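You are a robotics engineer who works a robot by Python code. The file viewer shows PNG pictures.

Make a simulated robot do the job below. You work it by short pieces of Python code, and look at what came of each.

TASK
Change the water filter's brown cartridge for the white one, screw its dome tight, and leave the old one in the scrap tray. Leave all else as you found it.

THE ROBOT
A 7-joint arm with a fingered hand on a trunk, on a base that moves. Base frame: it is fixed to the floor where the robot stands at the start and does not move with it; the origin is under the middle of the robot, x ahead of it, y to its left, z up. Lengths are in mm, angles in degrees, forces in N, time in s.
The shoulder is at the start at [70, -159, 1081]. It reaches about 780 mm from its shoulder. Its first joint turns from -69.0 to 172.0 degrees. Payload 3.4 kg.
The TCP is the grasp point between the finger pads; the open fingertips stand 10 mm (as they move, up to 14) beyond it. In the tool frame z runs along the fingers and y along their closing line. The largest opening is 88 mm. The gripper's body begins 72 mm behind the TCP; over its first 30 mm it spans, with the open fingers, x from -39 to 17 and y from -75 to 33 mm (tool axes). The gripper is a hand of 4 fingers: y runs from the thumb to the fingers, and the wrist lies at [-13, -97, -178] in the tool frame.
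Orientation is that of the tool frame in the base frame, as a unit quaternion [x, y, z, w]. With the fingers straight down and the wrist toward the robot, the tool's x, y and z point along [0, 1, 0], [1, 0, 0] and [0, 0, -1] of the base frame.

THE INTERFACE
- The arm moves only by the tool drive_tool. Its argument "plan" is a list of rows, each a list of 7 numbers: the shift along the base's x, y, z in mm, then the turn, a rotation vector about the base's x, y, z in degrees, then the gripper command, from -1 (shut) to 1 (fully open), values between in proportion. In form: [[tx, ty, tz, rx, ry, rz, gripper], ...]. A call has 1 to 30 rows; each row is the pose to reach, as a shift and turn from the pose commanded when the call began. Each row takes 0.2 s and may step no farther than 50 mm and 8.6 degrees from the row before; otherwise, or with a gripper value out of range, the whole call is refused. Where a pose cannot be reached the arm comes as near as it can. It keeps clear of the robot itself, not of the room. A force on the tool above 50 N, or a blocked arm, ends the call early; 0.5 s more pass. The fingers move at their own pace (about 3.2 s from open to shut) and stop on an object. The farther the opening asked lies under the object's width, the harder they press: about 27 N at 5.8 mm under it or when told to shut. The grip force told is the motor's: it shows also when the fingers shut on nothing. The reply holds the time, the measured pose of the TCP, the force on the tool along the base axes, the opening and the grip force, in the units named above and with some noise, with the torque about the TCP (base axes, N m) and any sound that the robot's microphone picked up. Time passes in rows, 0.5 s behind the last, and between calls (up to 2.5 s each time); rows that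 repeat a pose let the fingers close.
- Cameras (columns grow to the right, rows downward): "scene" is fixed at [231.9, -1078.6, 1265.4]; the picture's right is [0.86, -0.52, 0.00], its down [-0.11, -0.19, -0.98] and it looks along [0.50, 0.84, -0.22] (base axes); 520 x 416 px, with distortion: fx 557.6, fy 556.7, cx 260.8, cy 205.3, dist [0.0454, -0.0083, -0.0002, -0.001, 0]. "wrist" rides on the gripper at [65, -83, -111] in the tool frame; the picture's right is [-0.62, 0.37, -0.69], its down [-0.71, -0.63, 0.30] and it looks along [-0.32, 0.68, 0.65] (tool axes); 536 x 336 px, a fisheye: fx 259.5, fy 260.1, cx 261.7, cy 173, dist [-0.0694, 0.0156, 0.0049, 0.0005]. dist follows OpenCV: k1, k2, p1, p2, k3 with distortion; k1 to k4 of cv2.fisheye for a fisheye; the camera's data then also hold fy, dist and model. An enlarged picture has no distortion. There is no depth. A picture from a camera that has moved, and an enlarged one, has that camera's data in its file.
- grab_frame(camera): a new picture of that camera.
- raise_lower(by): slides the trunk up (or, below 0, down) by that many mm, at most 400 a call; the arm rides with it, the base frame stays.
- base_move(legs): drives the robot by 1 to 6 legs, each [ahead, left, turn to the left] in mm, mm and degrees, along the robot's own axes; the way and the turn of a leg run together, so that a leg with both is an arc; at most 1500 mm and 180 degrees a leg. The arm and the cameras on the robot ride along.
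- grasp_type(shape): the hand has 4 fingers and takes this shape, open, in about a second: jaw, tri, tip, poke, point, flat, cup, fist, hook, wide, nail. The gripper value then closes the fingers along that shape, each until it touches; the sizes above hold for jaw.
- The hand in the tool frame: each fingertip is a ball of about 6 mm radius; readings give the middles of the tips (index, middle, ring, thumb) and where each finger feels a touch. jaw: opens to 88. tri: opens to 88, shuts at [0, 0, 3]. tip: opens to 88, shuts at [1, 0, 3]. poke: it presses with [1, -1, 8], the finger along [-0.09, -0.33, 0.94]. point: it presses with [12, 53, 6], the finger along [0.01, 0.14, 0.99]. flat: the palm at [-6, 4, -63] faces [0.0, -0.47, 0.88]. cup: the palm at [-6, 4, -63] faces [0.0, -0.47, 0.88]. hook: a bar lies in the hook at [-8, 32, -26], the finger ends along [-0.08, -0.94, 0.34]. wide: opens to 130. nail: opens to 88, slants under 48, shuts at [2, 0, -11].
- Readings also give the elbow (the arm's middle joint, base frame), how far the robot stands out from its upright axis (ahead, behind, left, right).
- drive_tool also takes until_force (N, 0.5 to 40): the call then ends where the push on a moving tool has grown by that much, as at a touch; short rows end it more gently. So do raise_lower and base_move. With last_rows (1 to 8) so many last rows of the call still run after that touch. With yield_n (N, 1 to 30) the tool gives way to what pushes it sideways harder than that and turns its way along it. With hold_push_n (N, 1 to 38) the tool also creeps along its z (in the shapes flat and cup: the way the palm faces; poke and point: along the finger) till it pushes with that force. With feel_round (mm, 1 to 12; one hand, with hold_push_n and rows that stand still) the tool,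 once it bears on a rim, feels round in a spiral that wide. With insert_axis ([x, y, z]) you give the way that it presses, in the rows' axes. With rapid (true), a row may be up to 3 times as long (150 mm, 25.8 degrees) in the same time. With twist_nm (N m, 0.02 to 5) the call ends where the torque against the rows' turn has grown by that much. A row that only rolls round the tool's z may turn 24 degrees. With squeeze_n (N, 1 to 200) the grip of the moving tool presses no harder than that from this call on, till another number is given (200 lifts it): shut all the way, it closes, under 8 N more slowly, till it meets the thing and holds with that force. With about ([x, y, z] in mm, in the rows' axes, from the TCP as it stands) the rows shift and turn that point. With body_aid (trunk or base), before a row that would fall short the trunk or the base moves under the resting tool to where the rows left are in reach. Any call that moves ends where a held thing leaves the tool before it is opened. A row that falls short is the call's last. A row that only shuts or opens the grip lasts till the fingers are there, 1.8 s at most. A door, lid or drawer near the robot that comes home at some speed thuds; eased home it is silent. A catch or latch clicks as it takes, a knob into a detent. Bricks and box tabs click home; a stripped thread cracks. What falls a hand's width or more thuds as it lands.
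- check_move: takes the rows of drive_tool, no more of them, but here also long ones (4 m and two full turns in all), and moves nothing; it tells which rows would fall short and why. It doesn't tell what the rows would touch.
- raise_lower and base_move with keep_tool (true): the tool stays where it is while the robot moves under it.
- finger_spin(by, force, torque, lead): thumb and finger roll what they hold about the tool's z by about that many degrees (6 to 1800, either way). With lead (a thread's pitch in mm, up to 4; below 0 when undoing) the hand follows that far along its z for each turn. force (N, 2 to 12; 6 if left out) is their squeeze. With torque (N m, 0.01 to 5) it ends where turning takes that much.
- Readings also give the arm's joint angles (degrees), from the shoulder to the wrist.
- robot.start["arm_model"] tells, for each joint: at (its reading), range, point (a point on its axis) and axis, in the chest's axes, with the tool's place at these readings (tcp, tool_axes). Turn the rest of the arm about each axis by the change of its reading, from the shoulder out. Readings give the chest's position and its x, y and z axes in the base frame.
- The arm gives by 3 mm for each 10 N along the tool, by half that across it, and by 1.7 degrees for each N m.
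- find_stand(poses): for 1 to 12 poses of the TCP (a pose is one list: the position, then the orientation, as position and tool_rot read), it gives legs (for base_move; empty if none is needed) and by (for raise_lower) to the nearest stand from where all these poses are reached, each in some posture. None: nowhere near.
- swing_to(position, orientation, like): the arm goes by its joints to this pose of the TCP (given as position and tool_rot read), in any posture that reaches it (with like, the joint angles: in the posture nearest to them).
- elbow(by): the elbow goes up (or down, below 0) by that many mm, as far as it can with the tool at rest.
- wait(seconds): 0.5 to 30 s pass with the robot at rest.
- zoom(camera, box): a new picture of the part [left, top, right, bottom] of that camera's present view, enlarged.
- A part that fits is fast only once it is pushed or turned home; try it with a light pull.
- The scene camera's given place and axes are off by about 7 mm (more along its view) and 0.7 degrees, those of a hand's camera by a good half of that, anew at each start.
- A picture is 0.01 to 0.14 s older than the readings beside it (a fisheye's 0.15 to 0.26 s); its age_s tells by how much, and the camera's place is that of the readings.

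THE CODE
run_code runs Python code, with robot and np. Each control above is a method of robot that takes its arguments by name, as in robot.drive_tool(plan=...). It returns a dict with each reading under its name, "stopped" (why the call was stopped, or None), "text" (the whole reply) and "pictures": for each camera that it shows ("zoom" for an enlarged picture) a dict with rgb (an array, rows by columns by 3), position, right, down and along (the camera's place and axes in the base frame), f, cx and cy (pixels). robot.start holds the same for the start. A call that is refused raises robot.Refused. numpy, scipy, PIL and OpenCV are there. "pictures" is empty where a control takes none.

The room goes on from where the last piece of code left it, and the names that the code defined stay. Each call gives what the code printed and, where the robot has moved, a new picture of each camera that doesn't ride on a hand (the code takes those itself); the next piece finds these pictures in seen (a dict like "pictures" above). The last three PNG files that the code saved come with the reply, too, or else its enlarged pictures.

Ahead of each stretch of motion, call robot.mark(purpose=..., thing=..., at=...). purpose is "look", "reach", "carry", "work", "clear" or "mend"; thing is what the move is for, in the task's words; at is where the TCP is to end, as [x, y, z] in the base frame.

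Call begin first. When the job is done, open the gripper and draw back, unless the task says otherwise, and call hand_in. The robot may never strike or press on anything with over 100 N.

Request:
begin()

```text
The code runs in /workdir/runs/start0.
time_s: 0.0
position: [501.4, -226.5, 1000.7]
tool_rot: [0.707, 0.707, 0.0, 0.0]
ft_force: [0.5, 0.3, -0.8]
ft_torque: [-0.02, 0.0, -0.01]
width: 87.6
gripper_force: 0.1
shape: jaw
fingertips: [[5.5, 49.0, 1.8], [-8.9, 49.5, 3.0], [-22.0, 50.2, 0.7], [0.2, -50.5, 1.4]]
joint angles: [157.2, -18.5, -28.2, 114.9, -104.7, 34.6, 107.9]
elbow: [197.4, -84.2, 1318.9]
trunk travel left (down, up): [-703.0, 137.0]
robot x, y, heading: [2.6, -1.3, 0.2]
stands out: [565.0, 225.0, 222.0, 289.0]
chest position: [0.6, -0.6, 1080.2]
chest axes: [[1.0, 0.0, -0.0005], [0.0, 1.0, 0.0008], [0.0005, -0.0008, 1.0]]
at 0 s; pictures: scene
```

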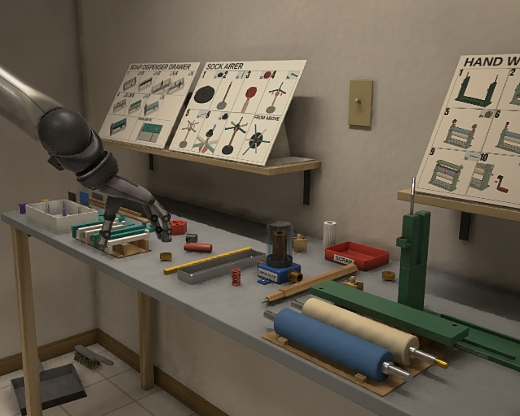

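```python
from PIL import Image
import json
print({k:v for k,v in robot.start.items() if k not in('pictures',)})
def save(p,name,scale=1):
    im=Image.fromarray(np.asarray(p['rgb']).astype(np.uint8))
    if scale!=1: im=im.resize((int(im.width*scale),int(im.height*scale)),Image.LANCZOS)
    im.save(name)
z=robot.zoom(camera='scene',box=[230,195,400,315]); print(z['text']); save(z['pictures']['zoom'],'z1.png')
z2=robot.zoom(camera='scene',box=[240,210,320,295]); save(z2['pictures']['zoom'],'z2.png')
w=robot.grab_frame(camera='wrist'); save(w['pictures']['wrist'],'w.png',2)
print({k:v for k,v in w['pictures']['wrist'].items() if k!='rgb'})
print({k:v for k,v in z['pictures']['zoom'].items() if k!='rgb'}, z['pictures']['zoom']['rgb'].shape)
```

```text
{'stopped': None, 'text': 'time_s: 0.0\nposition: [501.4, -226.5, 1000.7]\ntool_rot: [0.707, 0.707, 0.0, 0.0]\nft_force: [0.5, 0.3, -0.8]\nft_torque: [-0.02, 0.0, -0.01]\nwidth: 87.6\ngripper_force: 0.1\nshape: jaw\nfingertips: [[5.5, 49.0, 1.8], [-8.9, 49.5, 3.0], [-22.0, 50.2, 0.7], [0.2, -50.5, 1.4]]\njoint angles: [157.2, -18.5, -28.2, 114.9, -104.7, 34.6, 107.9]\nelbow: [197.4, -84.2, 1318.9]\ntrunk travel left (down, up): [-703.0, 137.0]\nrobot x, y, heading: [2.6, -1.3, 0.2]\nstands out: [565.0, 225.0, 222.0, 289.0]\nchest position: [0.6, -0.6, 1080.2]\nchest axes: [[1.0, 0.0, -0.0005], [0.0, 1.0, 0.0008], [0.0005, -0.0008, 1.0]]', 'time_s': 0.0, 'position': [501.4, -226.5, 1000.7], 'tool_rot': [0.707, 0.707, 0.0, 0.0], 'ft_force': [0.5, 0.3, -0.8], 'ft_torque': [-0.02, 0.0, -0.01], 'width': 87.6, 'gripper_force': 0.1, 'shape': 'jaw', 'fingertips': [[5.5, 49.0, 1.8], [-8.9, 49.5, 3.0], [-22.0, 50.2, 0.7], [0.2, -50.5, 1.4]], 'joint angles': [157.2, -18.5, -28.2, 114.9, -104.7, 34.6, 107.9], 'elbow': [197.4, -84.2, 1318.9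], 'trunk travel left (down, up)': [-703.0, 137.0], 'robot x, y, heading': [2.6, -1.3, 0.2], 'stands out': [565.0, 225.0, 222.0, 289.0], 'chest position': [0.6, -0.6, 1080.2], 'chest axes': [[1.0, 0.0, -0.0005], [0.0, 1.0, 0.0008], [0.0005, -0.0008, 1.0]], 'arm_model': {'at': [157.21, -18.47, -28.18, 114.87, -104.69, 34.57, 107.9], 'range': [[-66.0, 170.0], [-23.0, 147.0], [-147.0, 147.0], [2.0, 144.0], [-164.0, 164.0], [-115.0, 115.0], [-172.0, 172.0]], 'point': [[69.5, -91.3, 0.4], [69.5, -157.9, 0.4], [100.3, -131.3, 73.8], [197.0, -81.9, 239.2], [276.5, -129.6, 207.8], [402.8, -236.9, 98.2], [435.9, -237.0, 54.3]], 'axis': [[0.0, -1.0, 0.0008], [0.9221, -0.0003, -0.3869], [0.367, 0.3175, 0.8744], [0.3274, 0.8357, -0.4409], [0.6356, -0.5401, -0.5516], [0.7593, 0.3083, 0.5731], [0.6025, -0.0003, -0.7981]], 'slides': [False, False, False, False, False, False, False], 'tcp': [499.8, -224.4, -79.5], 'tool_axes': [[-0.0006, 1.0, -0.0009], [1.0, 0.0006, 0.0009], [0.0009, -0.0009, -1.0]]}}
3.06 times; it has an f, cx and cy of its own
{'position': array([ 417.5, -160.7, 1110.8]), 'right': array([ 0.3696, -0.619 ,  0.693 ]), 'down': array([-0.6295, -0.7155, -0.3032]), 'along': array([ 0.6835, -0.3241, -0.654 ]), 'f': 259.5, 'cx': 261.7, 'cy': 173.0, 'fy': 260.1, 'dist': array([-0.0694,  0.0156,  0.0049,  0.0005]), 'model': 'fisheye', 'age_s': 0.192}
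{'position': array([  231.9, -1078.6,  1265.4]), 'right': array([ 0.857 , -0.5153,  0.    ]), 'down': array([-0.1126, -0.1872, -0.9759]), 'along': array([ 0.5029,  0.8363, -0.2184]), 'f': 1708.9, 'cx': 94.2, 'cy': 56.3, 'age_s': 0.136} (417, 520, 3)
at 0 s; pictures: z1.png, z2.png, w.png
```

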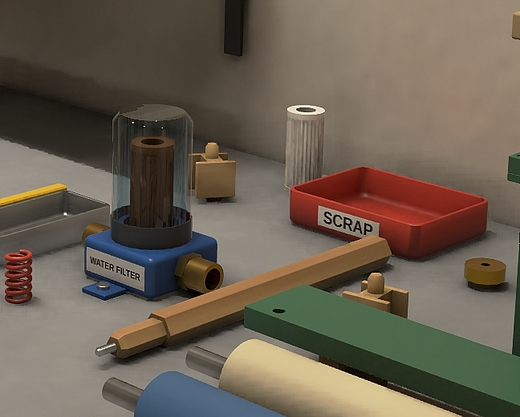

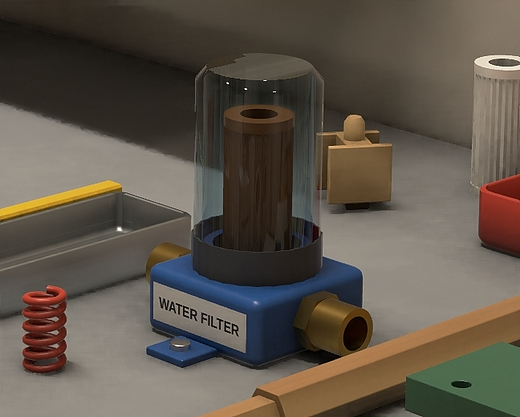

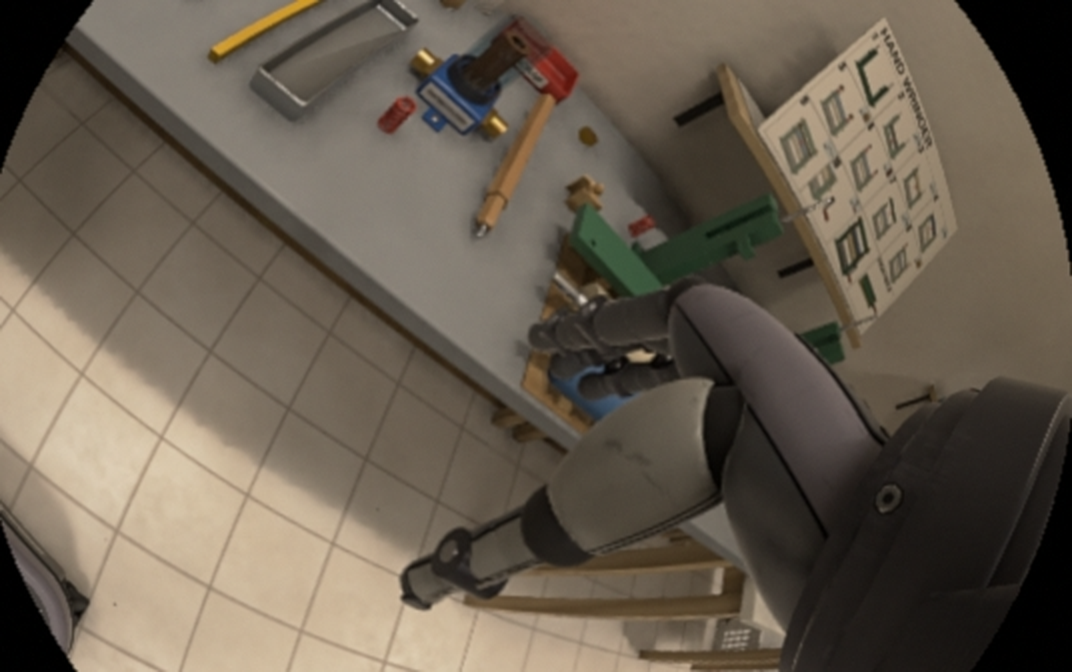

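```python
import cv2
from scipy.spatial.transform import Rotation as Rot
np.set_printoptions(precision=2,suppress=True,linewidth=150)
def ray(p,u,v):
    f=p['f'];fy=p.get('fy',f)
    K=np.array([[f,0,p['cx']],[0,fy,p['cy']],[0,0,1.]])
    pt=np.array([[[u,v]]],float)
    if p.get('model')=='fisheye':
        x,y=cv2.fisheye.undistortPoints(pt,K,np.array(p['dist'],float))[0,0]
    elif p.get('dist') is not None:
        x,y=cv2.undistortPoints(pt,K,np.array(p['dist'],float))[0,0]
    else: x,y=(u-p['cx'])/f,(v-p['cy'])/fy
    d=x*np.array(p['right'])+y*np.array(p['down'])+np.array(p['along'])
    return np.array(p['position'],float),d/np.linalg.norm(d)
def proj(p,X):
    X=np.atleast_2d(np.array(X,float))-np.array(p['position'])
    c=np.stack([X@p['right'],X@p['down'],X@p['along']],1)
    f=p['f'];fy=p.get('fy',f)
    K=np.array([[f,0,p['cx']],[0,fy,p['cy']],[0,0,1.]])
    if p.get('model')=='fisheye':
        return cv2.fisheye.projectPoints(c[None],np.zeros(3),np.zeros(3),K,np.array(p['dist'],float))[0][0]
    d=np.array(p['dist'],float) if p.get('dist') is not None else np.zeros(5)
    return cv2.projectPoints(c,np.zeros(3),np.zeros(3),K,d)[0][:,0]
def tri(*rs):
    A=np.zeros((3,3));b=np.zeros(3)
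    for o,d in rs:
        M=np.eye(3)-np.outer(d,d);A+=M;b+=M@o
    X=np.linalg.solve(A,b)
    return X,[np.linalg.norm(np.cross(X-o,d)) for o,d in rs]
def onz(p,u,v,z):
    o,d=ray(p,u,v);return o+d*(z-o[2])/d[2]
def zoom(cam,box,name,scale=2):
    r=robot.zoom(camera=cam,box=box);p=r['pictures']['zoom'];save(p,name,scale);return p
S0=robot.grab_frame(camera='scene')['pictures']['scene']
W0=w['pictures']['wrist']
Z2=z2['pictures']['zoom'];Z1=z['pictures']['zoom']
save(Z2,'z2.png',2)
WZ=zoom('wrist',[185,0,305,80],'wz.png')
save(S0,'s.png',2)
print({k:v for k,v in WZ.items() if k!='rgb'})
```

```text
{'position': array([ 417.5, -160.7, 1110.8]), 'right': array([ 0.37, -0.62,  0.69]), 'down': array([-0.63, -0.72, -0.3 ]), 'along': array([ 0.68, -0.32, -0.65]), 'f': 910.5, 'cx': 346.3, 'cy': 829.9, 'age_s': 0.192}
at 0 s; pictures: z2.png, wz.png, s.png
```

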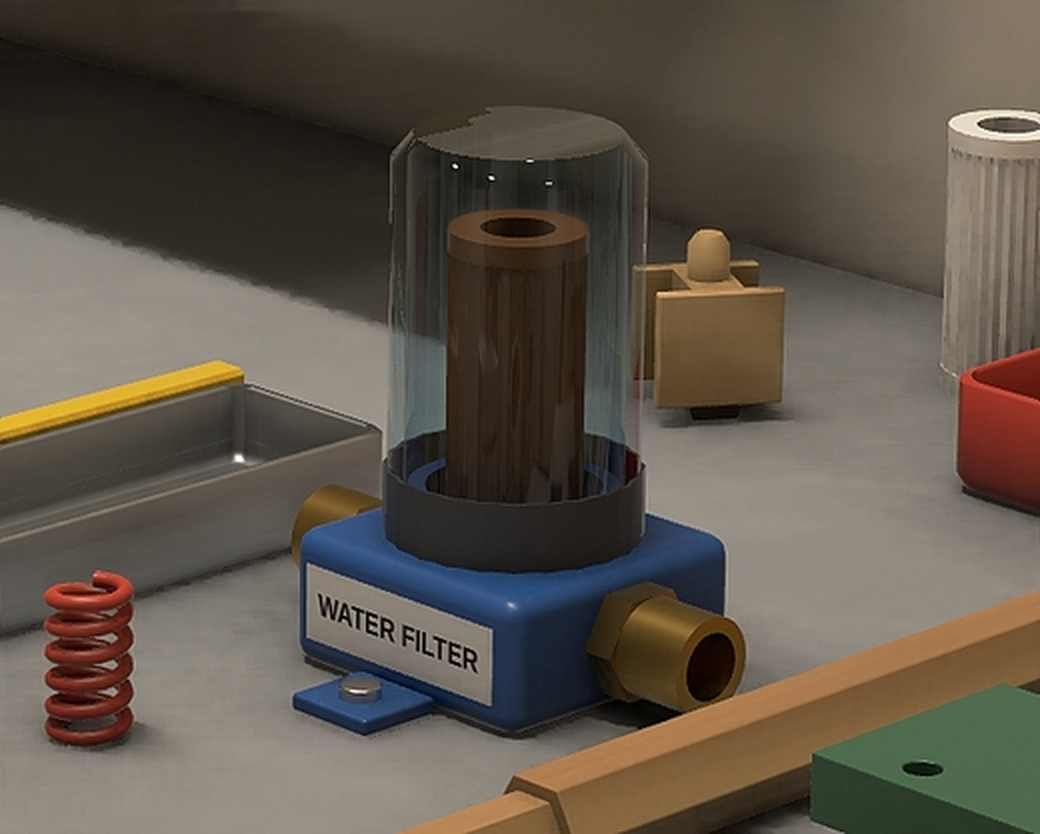

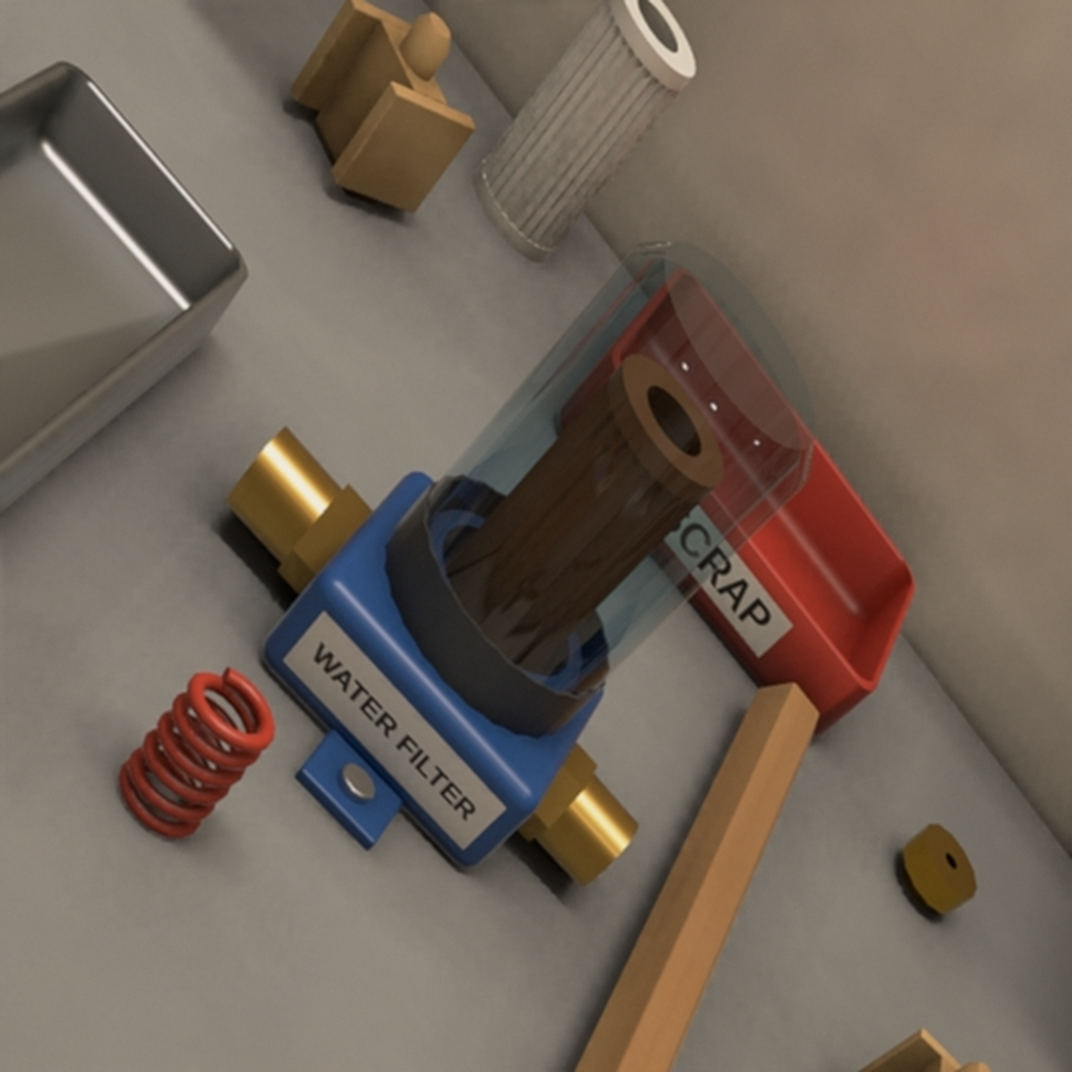

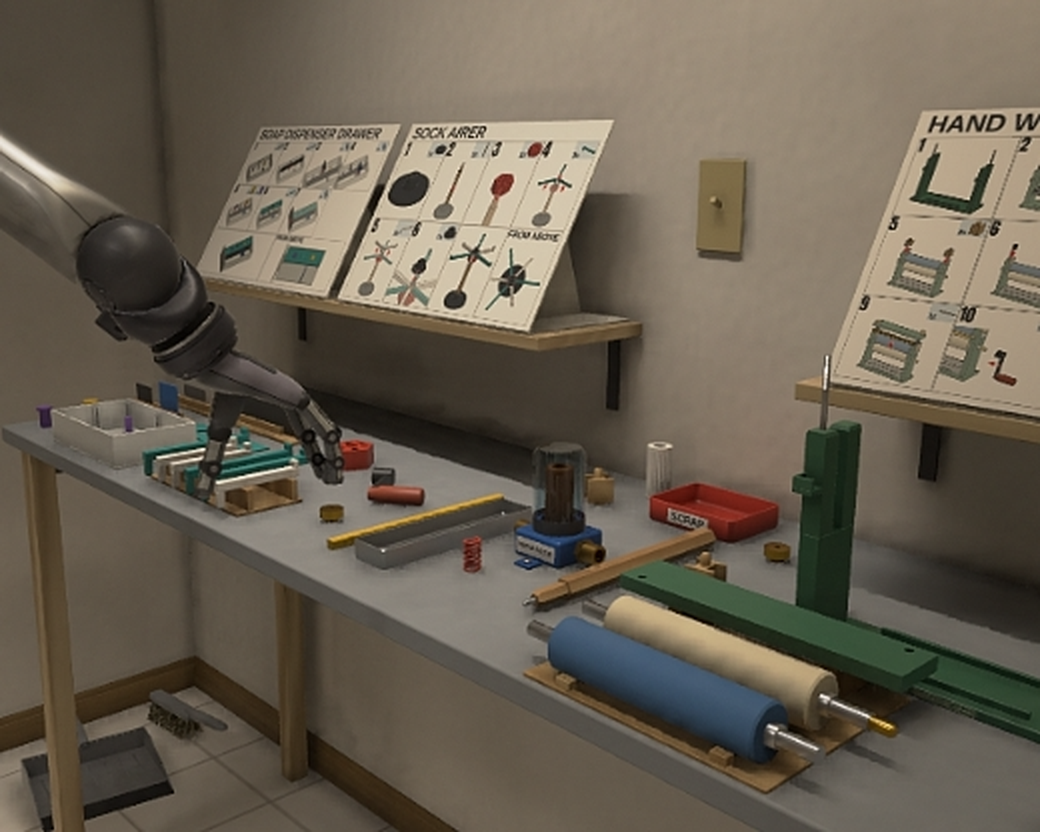

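```python
def R2(p,u,v,s=2): return ray(p,(u+.5)/s-.5,(v+.5)/s-.5)
pairs={'brown top':((518,227),(673,420)),'white top':((1012,125),(656,24)),'bolt':((360,685),(359,780)),'tab front-right':((365,725),(375,842)),'tab front-left':((293,696),(300,769)),
'spring top':((97,577),(228,673)),'peg':((708,230),(438,17)),'label TL':((308,565),(325,611)),'label BR':((491,706),(468,849)),'label TR':((493,629),(505,806)),'label BL':((308,638),(284,660))}
for k,(a,b) in pairs.items():
    print(k,*tri(R2(Z2,*a),R2(WZ,*b)))
Z3=zoom('scene',[310,205,400,280],'z3.png')
Z4=zoom('scene',[160,230,300,330],'z4.png')
Z5=zoom('scene',[70,160,190,260],'z5.png')
```

```text
brown top [871.74 -90.93 932.37] [np.float64(7.5307079610871215), np.float64(7.530707961087355)]
white top [1100.19   21.63  900.89] [np.float64(7.316668971399342), np.float64(7.316668971399163)]
bolt [ 823.12 -101.49  838.7 ] [np.float64(6.320577162433607), np.float64(6.320577162433113)]
tab front-right [ 816.78 -114.32  835.17] [np.float64(5.878189525425776), np.float64(5.878189525425832)]
tab front-left [811.24 -92.33 835.6 ] [np.float64(6.271597843200733), np.float64(6.271597843200786)]
spring top [770.22 -77.43 866.02] [np.float64(6.456095571089974), np.float64(6.4560955710901)]
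peg [1018.2    43.39  879.27] [np.float64(7.012708810353481), np.float64(7.012708810353547)]
label TL [828.05 -71.17 856.6 ] [np.float64(6.356533762747197), np.float64(6.356533762747313)]
label BR [ 840.82 -128.03  839.18] [np.float64(5.924969487868347), np.float64(5.924969487868122)]
label TR [ 841.79 -126.77  855.55] [np.float64(6.688178469945161), np.float64(6.688178469945024)]
label BL [827.87 -71.19 839.47] [np.float64(6.271925651009149), np.float64(6.271925651009002)]
at 0 s; pictures: z3.png, z4.png, z5.png
```

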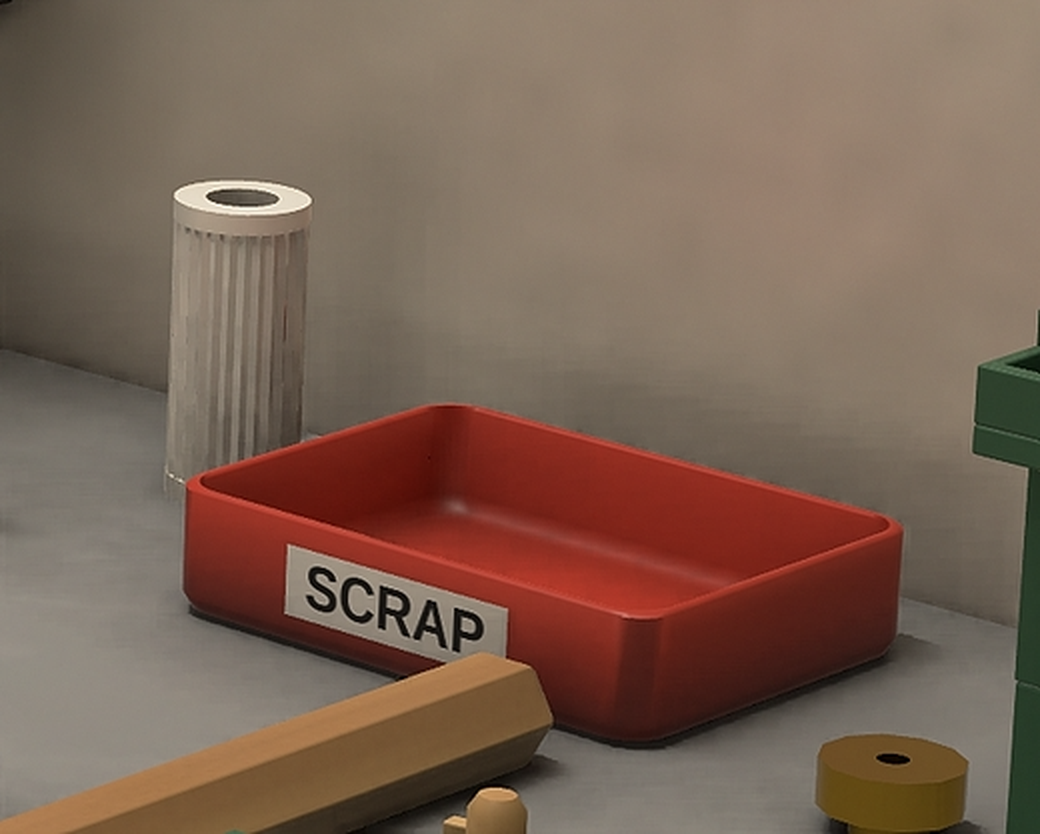

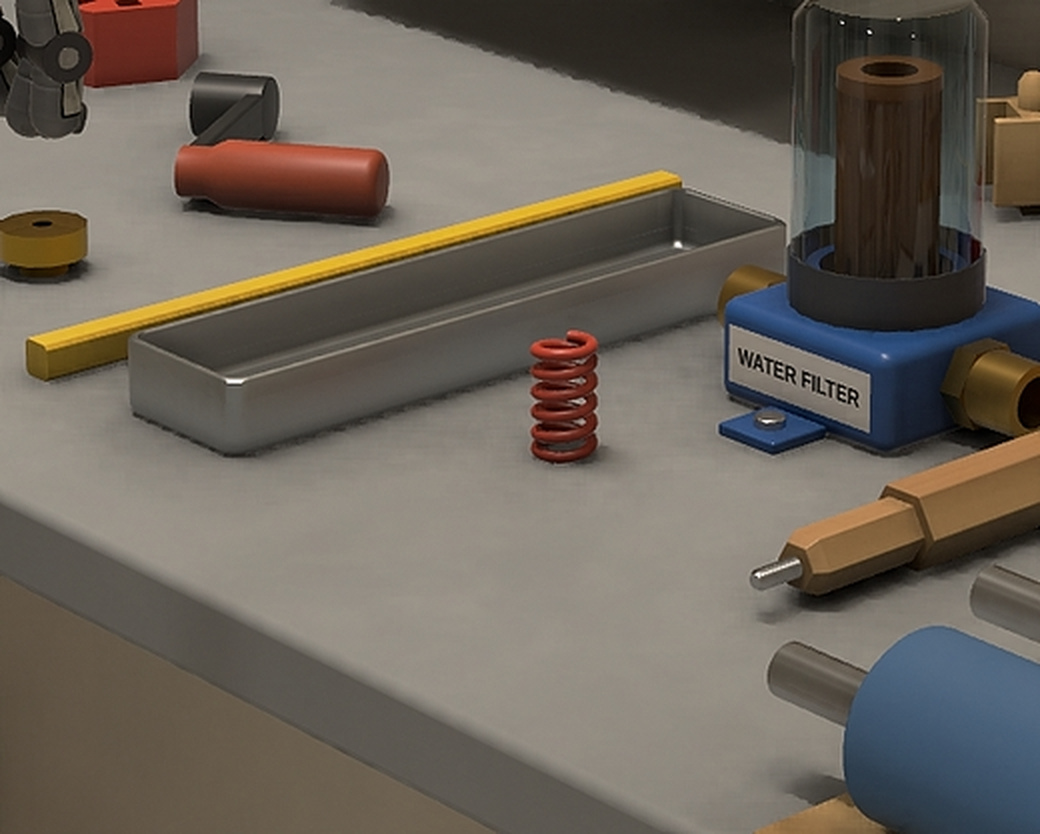

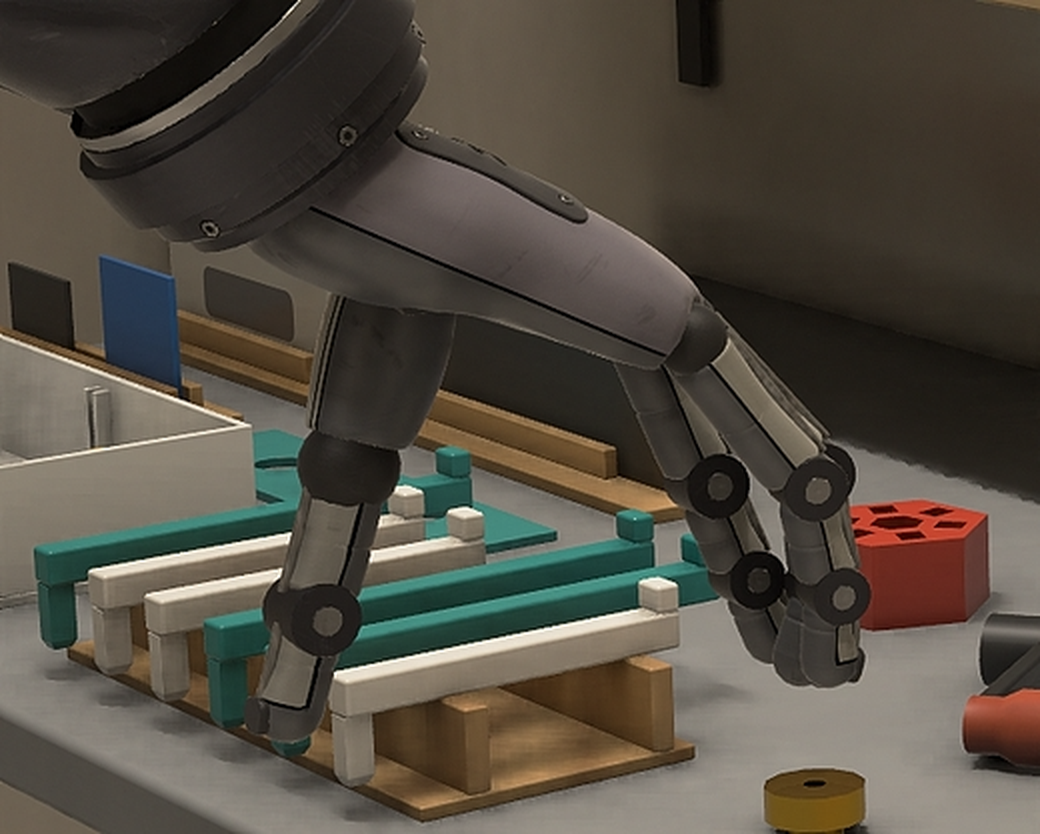

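```python
from PIL import ImageDraw
def pose(r): return np.array(r['position'],float),Rot.from_quat(r['tool_rot']).as_matrix()
def tips(r):
    p,R=pose(r);return p+np.array(r['fingertips'])@R.T
def overlay(p,X,name,s=2,rad=None,lines=()):
    im=Image.fromarray(p['rgb'].astype(np.uint8));im=im.resize((im.width*s,im.height*s),Image.LANCZOS);d=ImageDraw.Draw(im)
    if len(X):
      for x,uv in zip(np.atleast_2d(X),proj(p,X)):
        u,v=(uv+.5)*s-.5
        r=2 if rad is None else rad*p['f']*s/((x-p['position'])@p['along'])
        d.ellipse([u-r,v-r,u+r,v+r],outline=(0,255,0))
    for L in lines:
        d.line([tuple(q) for q in (proj(p,L)+.5)*s-.5],fill=(0,255,0))
    im.save(name)
st=robot.start
overlay(Z5,tips(st),'z5.png',rad=6)
WZ2=zoom('wrist',[180,130,340,320],'wz2.png')
overlay(WZ2,tips(st),'wz2.png',rad=6)
print(tips(st))
r=robot.grab_frame(camera='wrist');print(r['text'], r.keys())
```

```text
[[ 550.4 -221.   998.9]
 [ 550.9 -235.4  997.7]
 [ 551.6 -248.5 1000. ]
 [ 450.9 -226.3  999.3]]
taken dict_keys(['stopped', 'text', 'taken', 'pictures'])
at 0 s; pictures: z5.png, wz2.png
```

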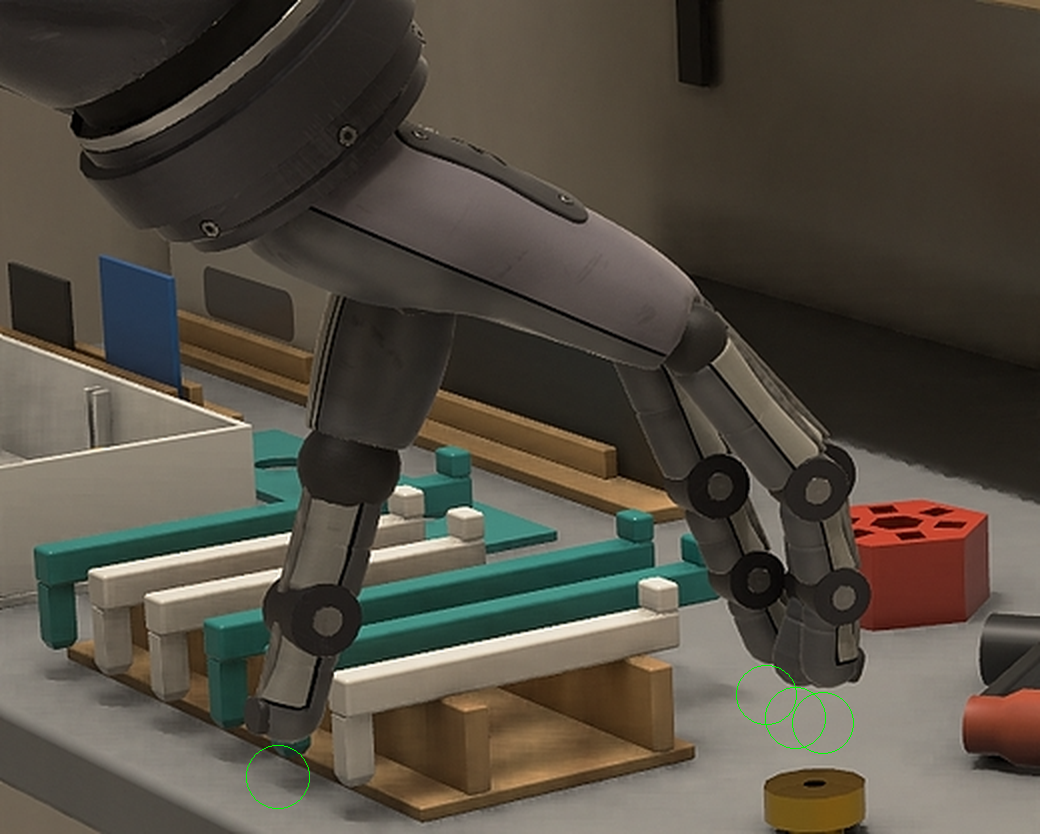

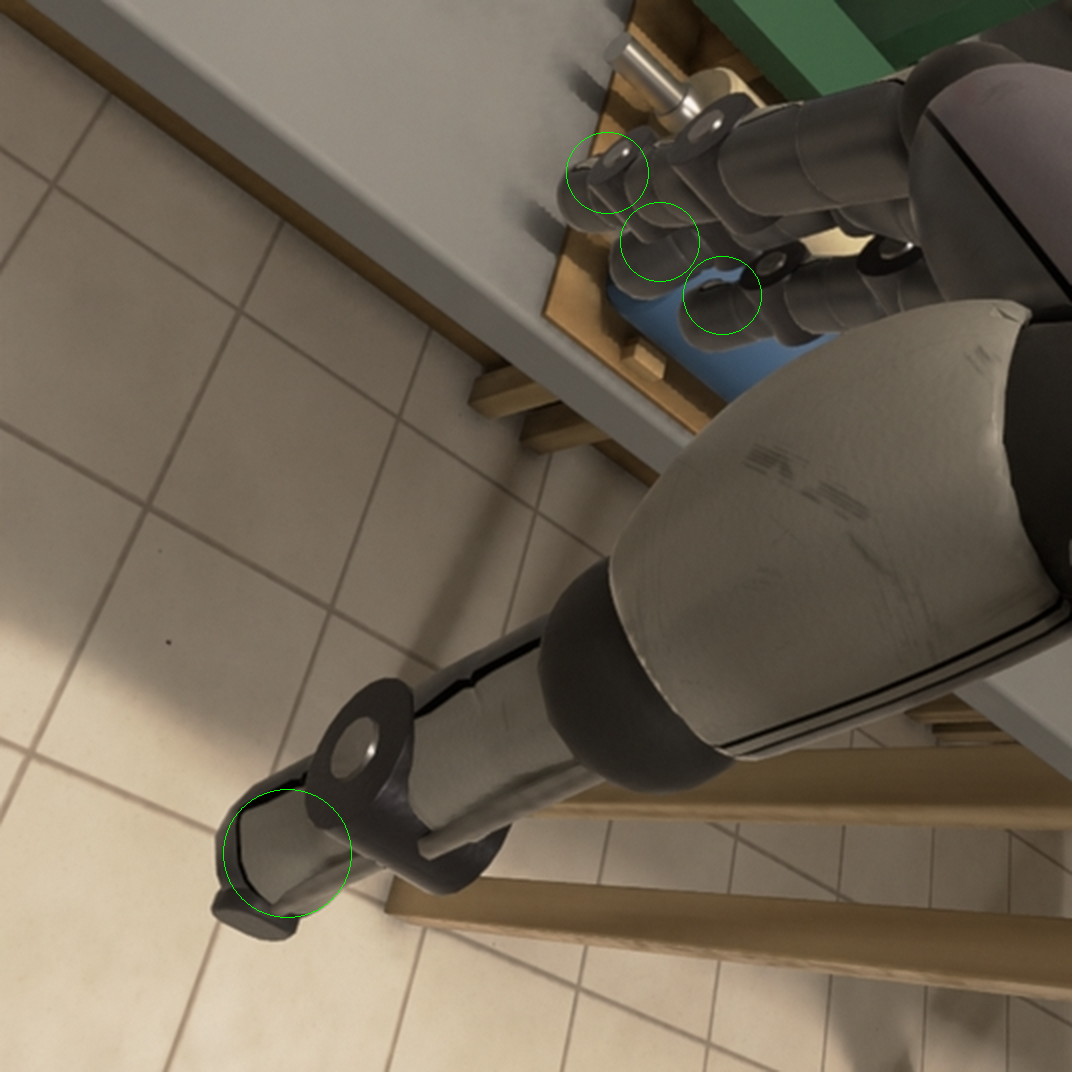

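```python
from scipy.optimize import least_squares
# observations: (cam kind, picture, tool R (wrist) , name, u, v (native px), sigma px)
OBS=[];FIX={}
def add(p,name,u,v,sig=1.5,s=2):
    OBS.append((p,name,(u+.5)/s-.5,(v+.5)/s-.5,sig))
def isscene(p): return np.linalg.norm(np.array(p['position'])-[231.9,-1078.6,1265.4])<1
CAL=np.zeros(12)
def cor(p,c=None):
    c=CAL if c is None else c
    k=c[:6] if isscene(p) else c[6:12]
    M=np.stack([p['right'],p['down'],p['along']],1)
    U,_,Vt=np.linalg.svd(M);M=U@Vt
    q=dict(p);q['position']=np.array(p['position'])+M@k[:3]
    M2=M@Rot.from_rotvec(np.radians(k[3:])).as_matrix()
    q['right'],q['down'],q['along']=M2.T
    return q
for k,(a,b) in pairs.items():
    add(Z2,k,*a,sig=2);add(WZ,k,*b,sig=2)
T=tips(st)
for i,n in enumerate(['i0','m0','r0','t0']): FIX[n]=T[i]
add(Z5,'t0',284,712,3);add(Z5,'r0',828,657,3);add(Z5,'m0',803,654,3);add(Z5,'i0',774,633,3)
add(WZ2,'i0',597,192,2.5);add(WZ2,'m0',649,260,2.5);add(WZ2,'r0',717,314,2.5);add(WZ2,'t0',279,852,5)
PTS={}
def bundle(verbose=True):
    global CAL,PTS
    names=sorted({o[1] for o in OBS if o[1] not in FIX})
    names=[n for n in names if len({tuple(np.round(o[0]['position'],-1)) for o in OBS if o[1]==n})>1]
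    x0=np.concatenate([CAL]+[tri(*[ray(cor(o[0]),o[2],o[3]) for o in OBS if o[1]==n])[0] for n in names])
    obs=[o for o in OBS if o[1] in FIX or o[1] in names]
    pr=np.array([4,4,7,.45,.45,.45,2.3,2.3,3.5,.25,.25,.25])
    def f(x):
        P=dict(FIX);P.update({n:x[12+3*i:15+3*i] for i,n in enumerate(names)})
        cache={}
        res=[x[:12]/pr]
        for p,n,u,v,s in obs:
            if id(p) not in cache: cache[id(p)]=cor(p,x[:12])
            res.append((proj(cache[id(p)],P[n])[0]-[u,v])/s)
        return np.concatenate(res)
    s=least_squares(f,x0,loss='soft_l1',f_scale=2,x_scale='jac')
    CAL=s.x[:12];PTS={n:s.x[12+3*i:15+3*i] for i,n in enumerate(names)}
    if verbose:
        C=np.sqrt(np.diag(np.linalg.inv(s.jac.T@s.jac)))
        print('CAL',CAL,'rms',np.sqrt(np.mean(s.fun**2)))
        for i,n in enumerate(names): print(n,PTS[n],C[12+3*i:15+3*i])
        rr=s.fun[12:].reshape(-1,2)
        print([(o[1],np.round(r_,1)) for o,r_ in zip(obs,rr) if np.abs(r_).max()>2])
bundle()
Z6=zoom('scene',[240,130,360,220],'z6.png')
Z7=zoom('scene',[380,160,520,330],'z7.png')
WZ3=zoom('wrist',[300,10,450,190],'wz3.png')
```

```text
CAL [-1.66  5.05 -0.88 -0.36  0.02 -0.47  1.34 -2.4  -3.45  0.02 -0.12 -0.25] rms 0.4140740571665254
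bolt [829.65 -96.76 828.29] [2.86 2.08 2.31]
brown top [876.03 -86.79 924.96] [3.21 2.17 2.07]
label BL [834.8  -65.49 828.62] [3.01 2.29 2.4 ]
label BR [ 846.99 -124.09  829.38] [2.91 2.   2.32]
label TL [834.64 -65.6  846.3 ] [2.98 2.26 2.31]
label TR [ 847.68 -122.9   846.29] [2.89 1.97 2.24]
peg [1025.04   50.61  870.07] [5.32 3.94 3.19]
spring top [776.65 -71.75 855.26] [2.51 2.04 2.07]
tab front-left [817.95 -87.25 824.76] [2.8  2.1  2.31]
tab front-right [ 823.17 -109.94  824.75] [2.78 2.   2.28]
white top [1106.1    27.72  892.87] [6.07 4.02 3.33]
[]
at 0 s; pictures: z6.png, z7.png, wz3.png
```

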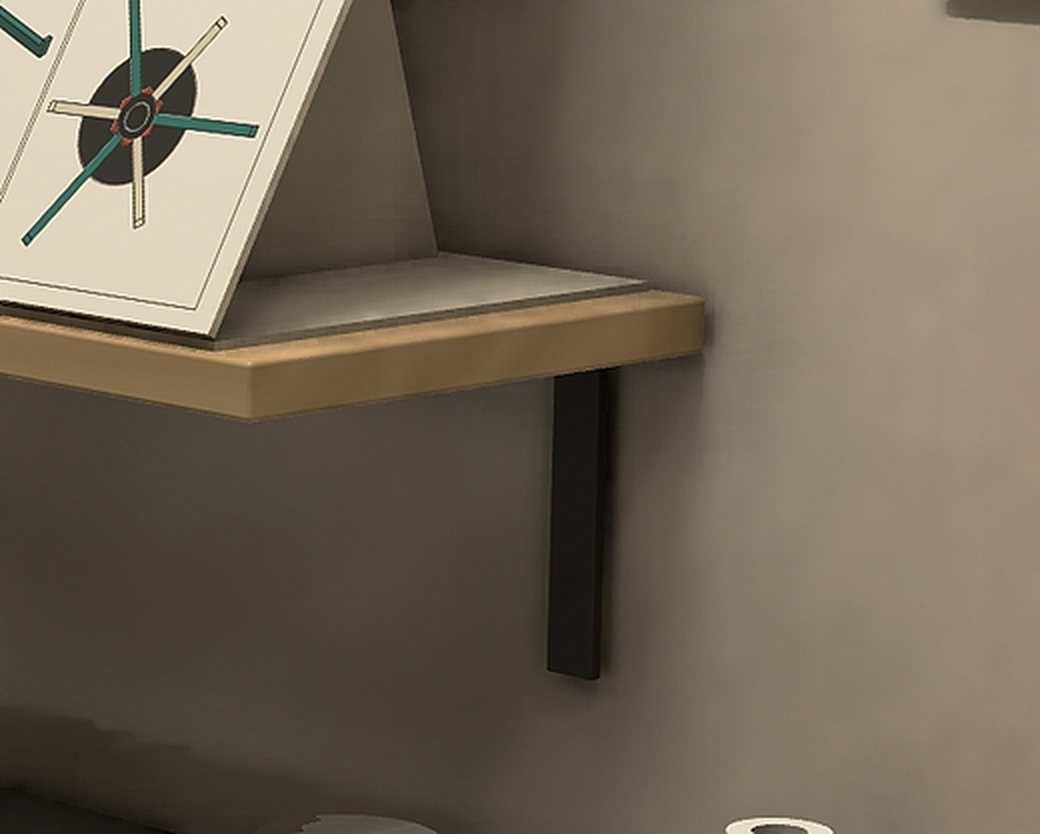

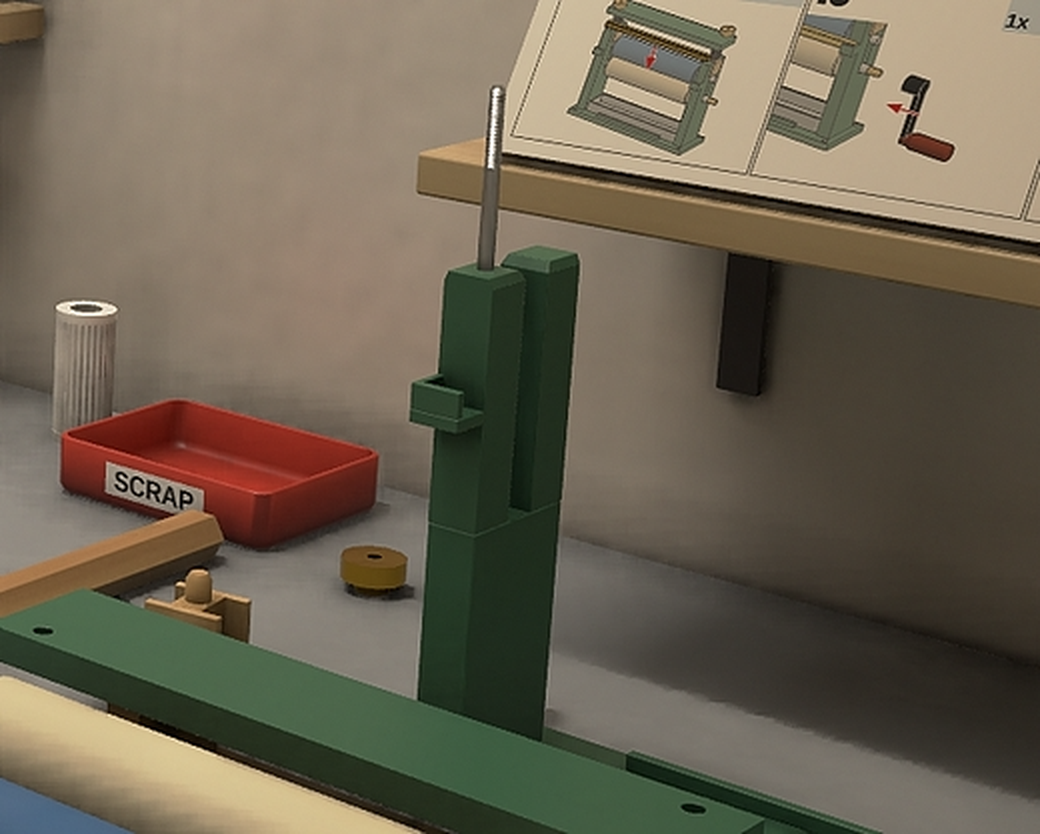

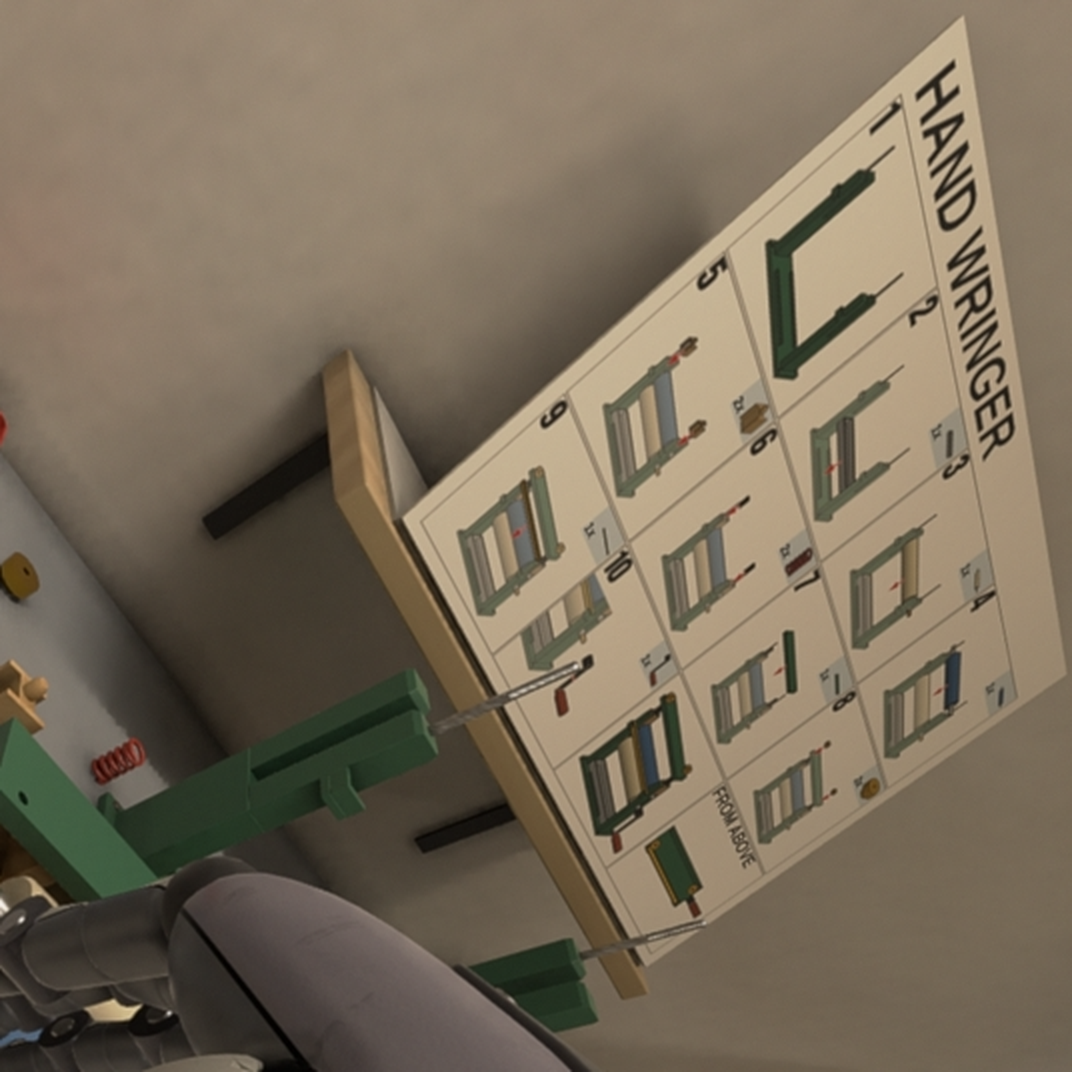

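```python
for n,a,b in [('rod top',(497,88),(580,665)),('rshelf corner',(418,156),(361,484)),('bracket',(717,388),(203,519)),('knob',(375,556),(27,571)),('ghole',(43,631),(23,798))]:
    add(Z7,n,*a,sig=1.5);add(WZ3,n,*b,sig=1.5)
add(Z3,'knob',893,759);add(WZ,'knob',952,860)
add(Z3,'white top',243,198)
bundle()
def oz(p,u,v,z,s=2): return onz(cor(p),(u+.5)/s-.5,(v+.5)/s-.5,z)
def ox(p,u,v,x,s=2):
    o,d=R2(cor(p),u,v,s);return o+d*(x-o[0])/d[0]
ZT=822
print('front edge',oz(Z4,0,497,ZT),oz(Z4,690,833,ZT),oz(S0,3,428,ZT))
print('back edge',oz(Z3,0,349,ZT),oz(Z3,1010,625,ZT),oz(Z7,1039,665,ZT))
print('left shelf back',ox(Z6,703,298,1160),ox(Z6,703,352,1160))
print('left shelf front',oz(Z6,250,364,ox(Z6,703,298,1160)[2]))
print('tray bottom',[oz(Z3,u,v,ZT) for u,v in [(186,610),(640,745),(897,650)]])
print('tray top',[oz(Z3,u,v,ZT+28) for u,v in [(186,482),(640,620),(903,522),(450,404)]])
print('steel tray',[oz(Z4,u,v,ZT) for u,v in [(132,415),(235,455),(715,318)]], oz(Z4,783,222,ZT+22))
print('spring',oz(Z4,564,450,ZT),'hex',oz(Z4,755,580,ZT+10),oz(Z3,520,710,ZT+10))
print('legs', oz(S0,290,778,0))
def circ(c,r,z,n=48):
    a=np.linspace(0,2*np.pi,n);return np.stack([c[0]+r*np.cos(a),c[1]+r*np.sin(a),np.full(n,z)],1)
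F=PTS['brown top'];Wt=PTS['white top']
L=[circ(F,15,F[2]),circ(F,8,F[2]),circ(F,23,F[2]+21),circ(F,27.5,F[2]+15),circ(F,28,F[2]-55),circ(F,28,F[2]-71),circ(Wt,15,Wt[2]),circ(Wt,15,Wt[2]-70)]
overlay(cor(Z2),[],'z2.png',lines=L);overlay(cor(WZ),[],'wz.png',lines=L)
```

```text
CAL [-2.03  6.33 -0.22 -0.31  0.04 -0.34  1.22 -2.44 -3.83  0.02 -0.09 -0.34] rms 0.3918208045011506
bolt [829.47 -96.58 828.14] [2.82 2.05 2.3 ]
bracket [1224.99 -280.58  910.7 ] [6.47 3.22 3.39]
brown top [876.29 -86.36 924.62] [3.13 2.12 2.  ]
ghole [ 840.02 -287.22  870.71] [2.74 1.89 2.1 ]
knob [1078.54 -220.15  837.  ] [4.55 2.32 2.88]
label BL [834.66 -65.29 828.46] [2.97 2.26 2.41]
label BR [ 846.81 -123.9   829.2 ] [2.88 1.98 2.3 ]
label TL [834.56 -65.36 846.11] [2.95 2.23 2.31]
label TR [ 847.58 -122.68  846.08] [2.86 1.95 2.2 ]
peg [1025.47   51.28  869.54] [5.19 3.85 3.12]
rod top [ 949.88 -396.26 1090.55] [3.45 2.3  1.95]
rshelf corner [1027.58 -282.47 1036.94] [4.23 2.42 2.24]
spring top [776.54 -71.55 855.13] [2.48 2.   2.08]
tab front-left [817.76 -87.08 824.64] [2.76 2.08 2.31]
tab front-right [ 822.97 -109.78  824.62] [2.74 1.98 2.28]
white top [1106.19   28.36  892.4 ] [5.67 3.88 3.14]
[]
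front edge [616.88 -28.64 822.  ] [ 679.39 -307.98  822.  ] [422.28 860.01 822.  ]
back edge [1126.74  151.18  822.  ] [1191.98 -138.56  822.  ] [1257.93 -429.94  822.  ]
left shelf back [1160.    145.12 1034.55] [1160.    144.26 1017.3 ]
left shelf front [ 964.2   103.02 1034.55]
tray bottom [array([1040.49,  -39.25,  822.  ]), array([1068.64, -157.11,  822.  ]), array([1158.27, -138.68,  822.  ])]
tray top [array([1042.93,  -34.61,  850.  ]), array([1066.09, -158.01,  850.  ]), array([1160.6, -135.8,  850. ]), array([1132.9 ,  -16.74,  850.  ])]
steel tray [array([674.5 ,  13.56, 822.  ]), array([687.49, -31.86, 822.  ]), array([868.98,   1.98, 822.  ])] [903.83  17.77 844.  ]
spring [771.87 -76.12 822.  ] hex [ 757.79 -207.13  832.  ] [1042.23 -149.48  832.  ]
legs [900.21 952.7    0.  ]
at 0 s; pictures: z2.png, wz.png
```

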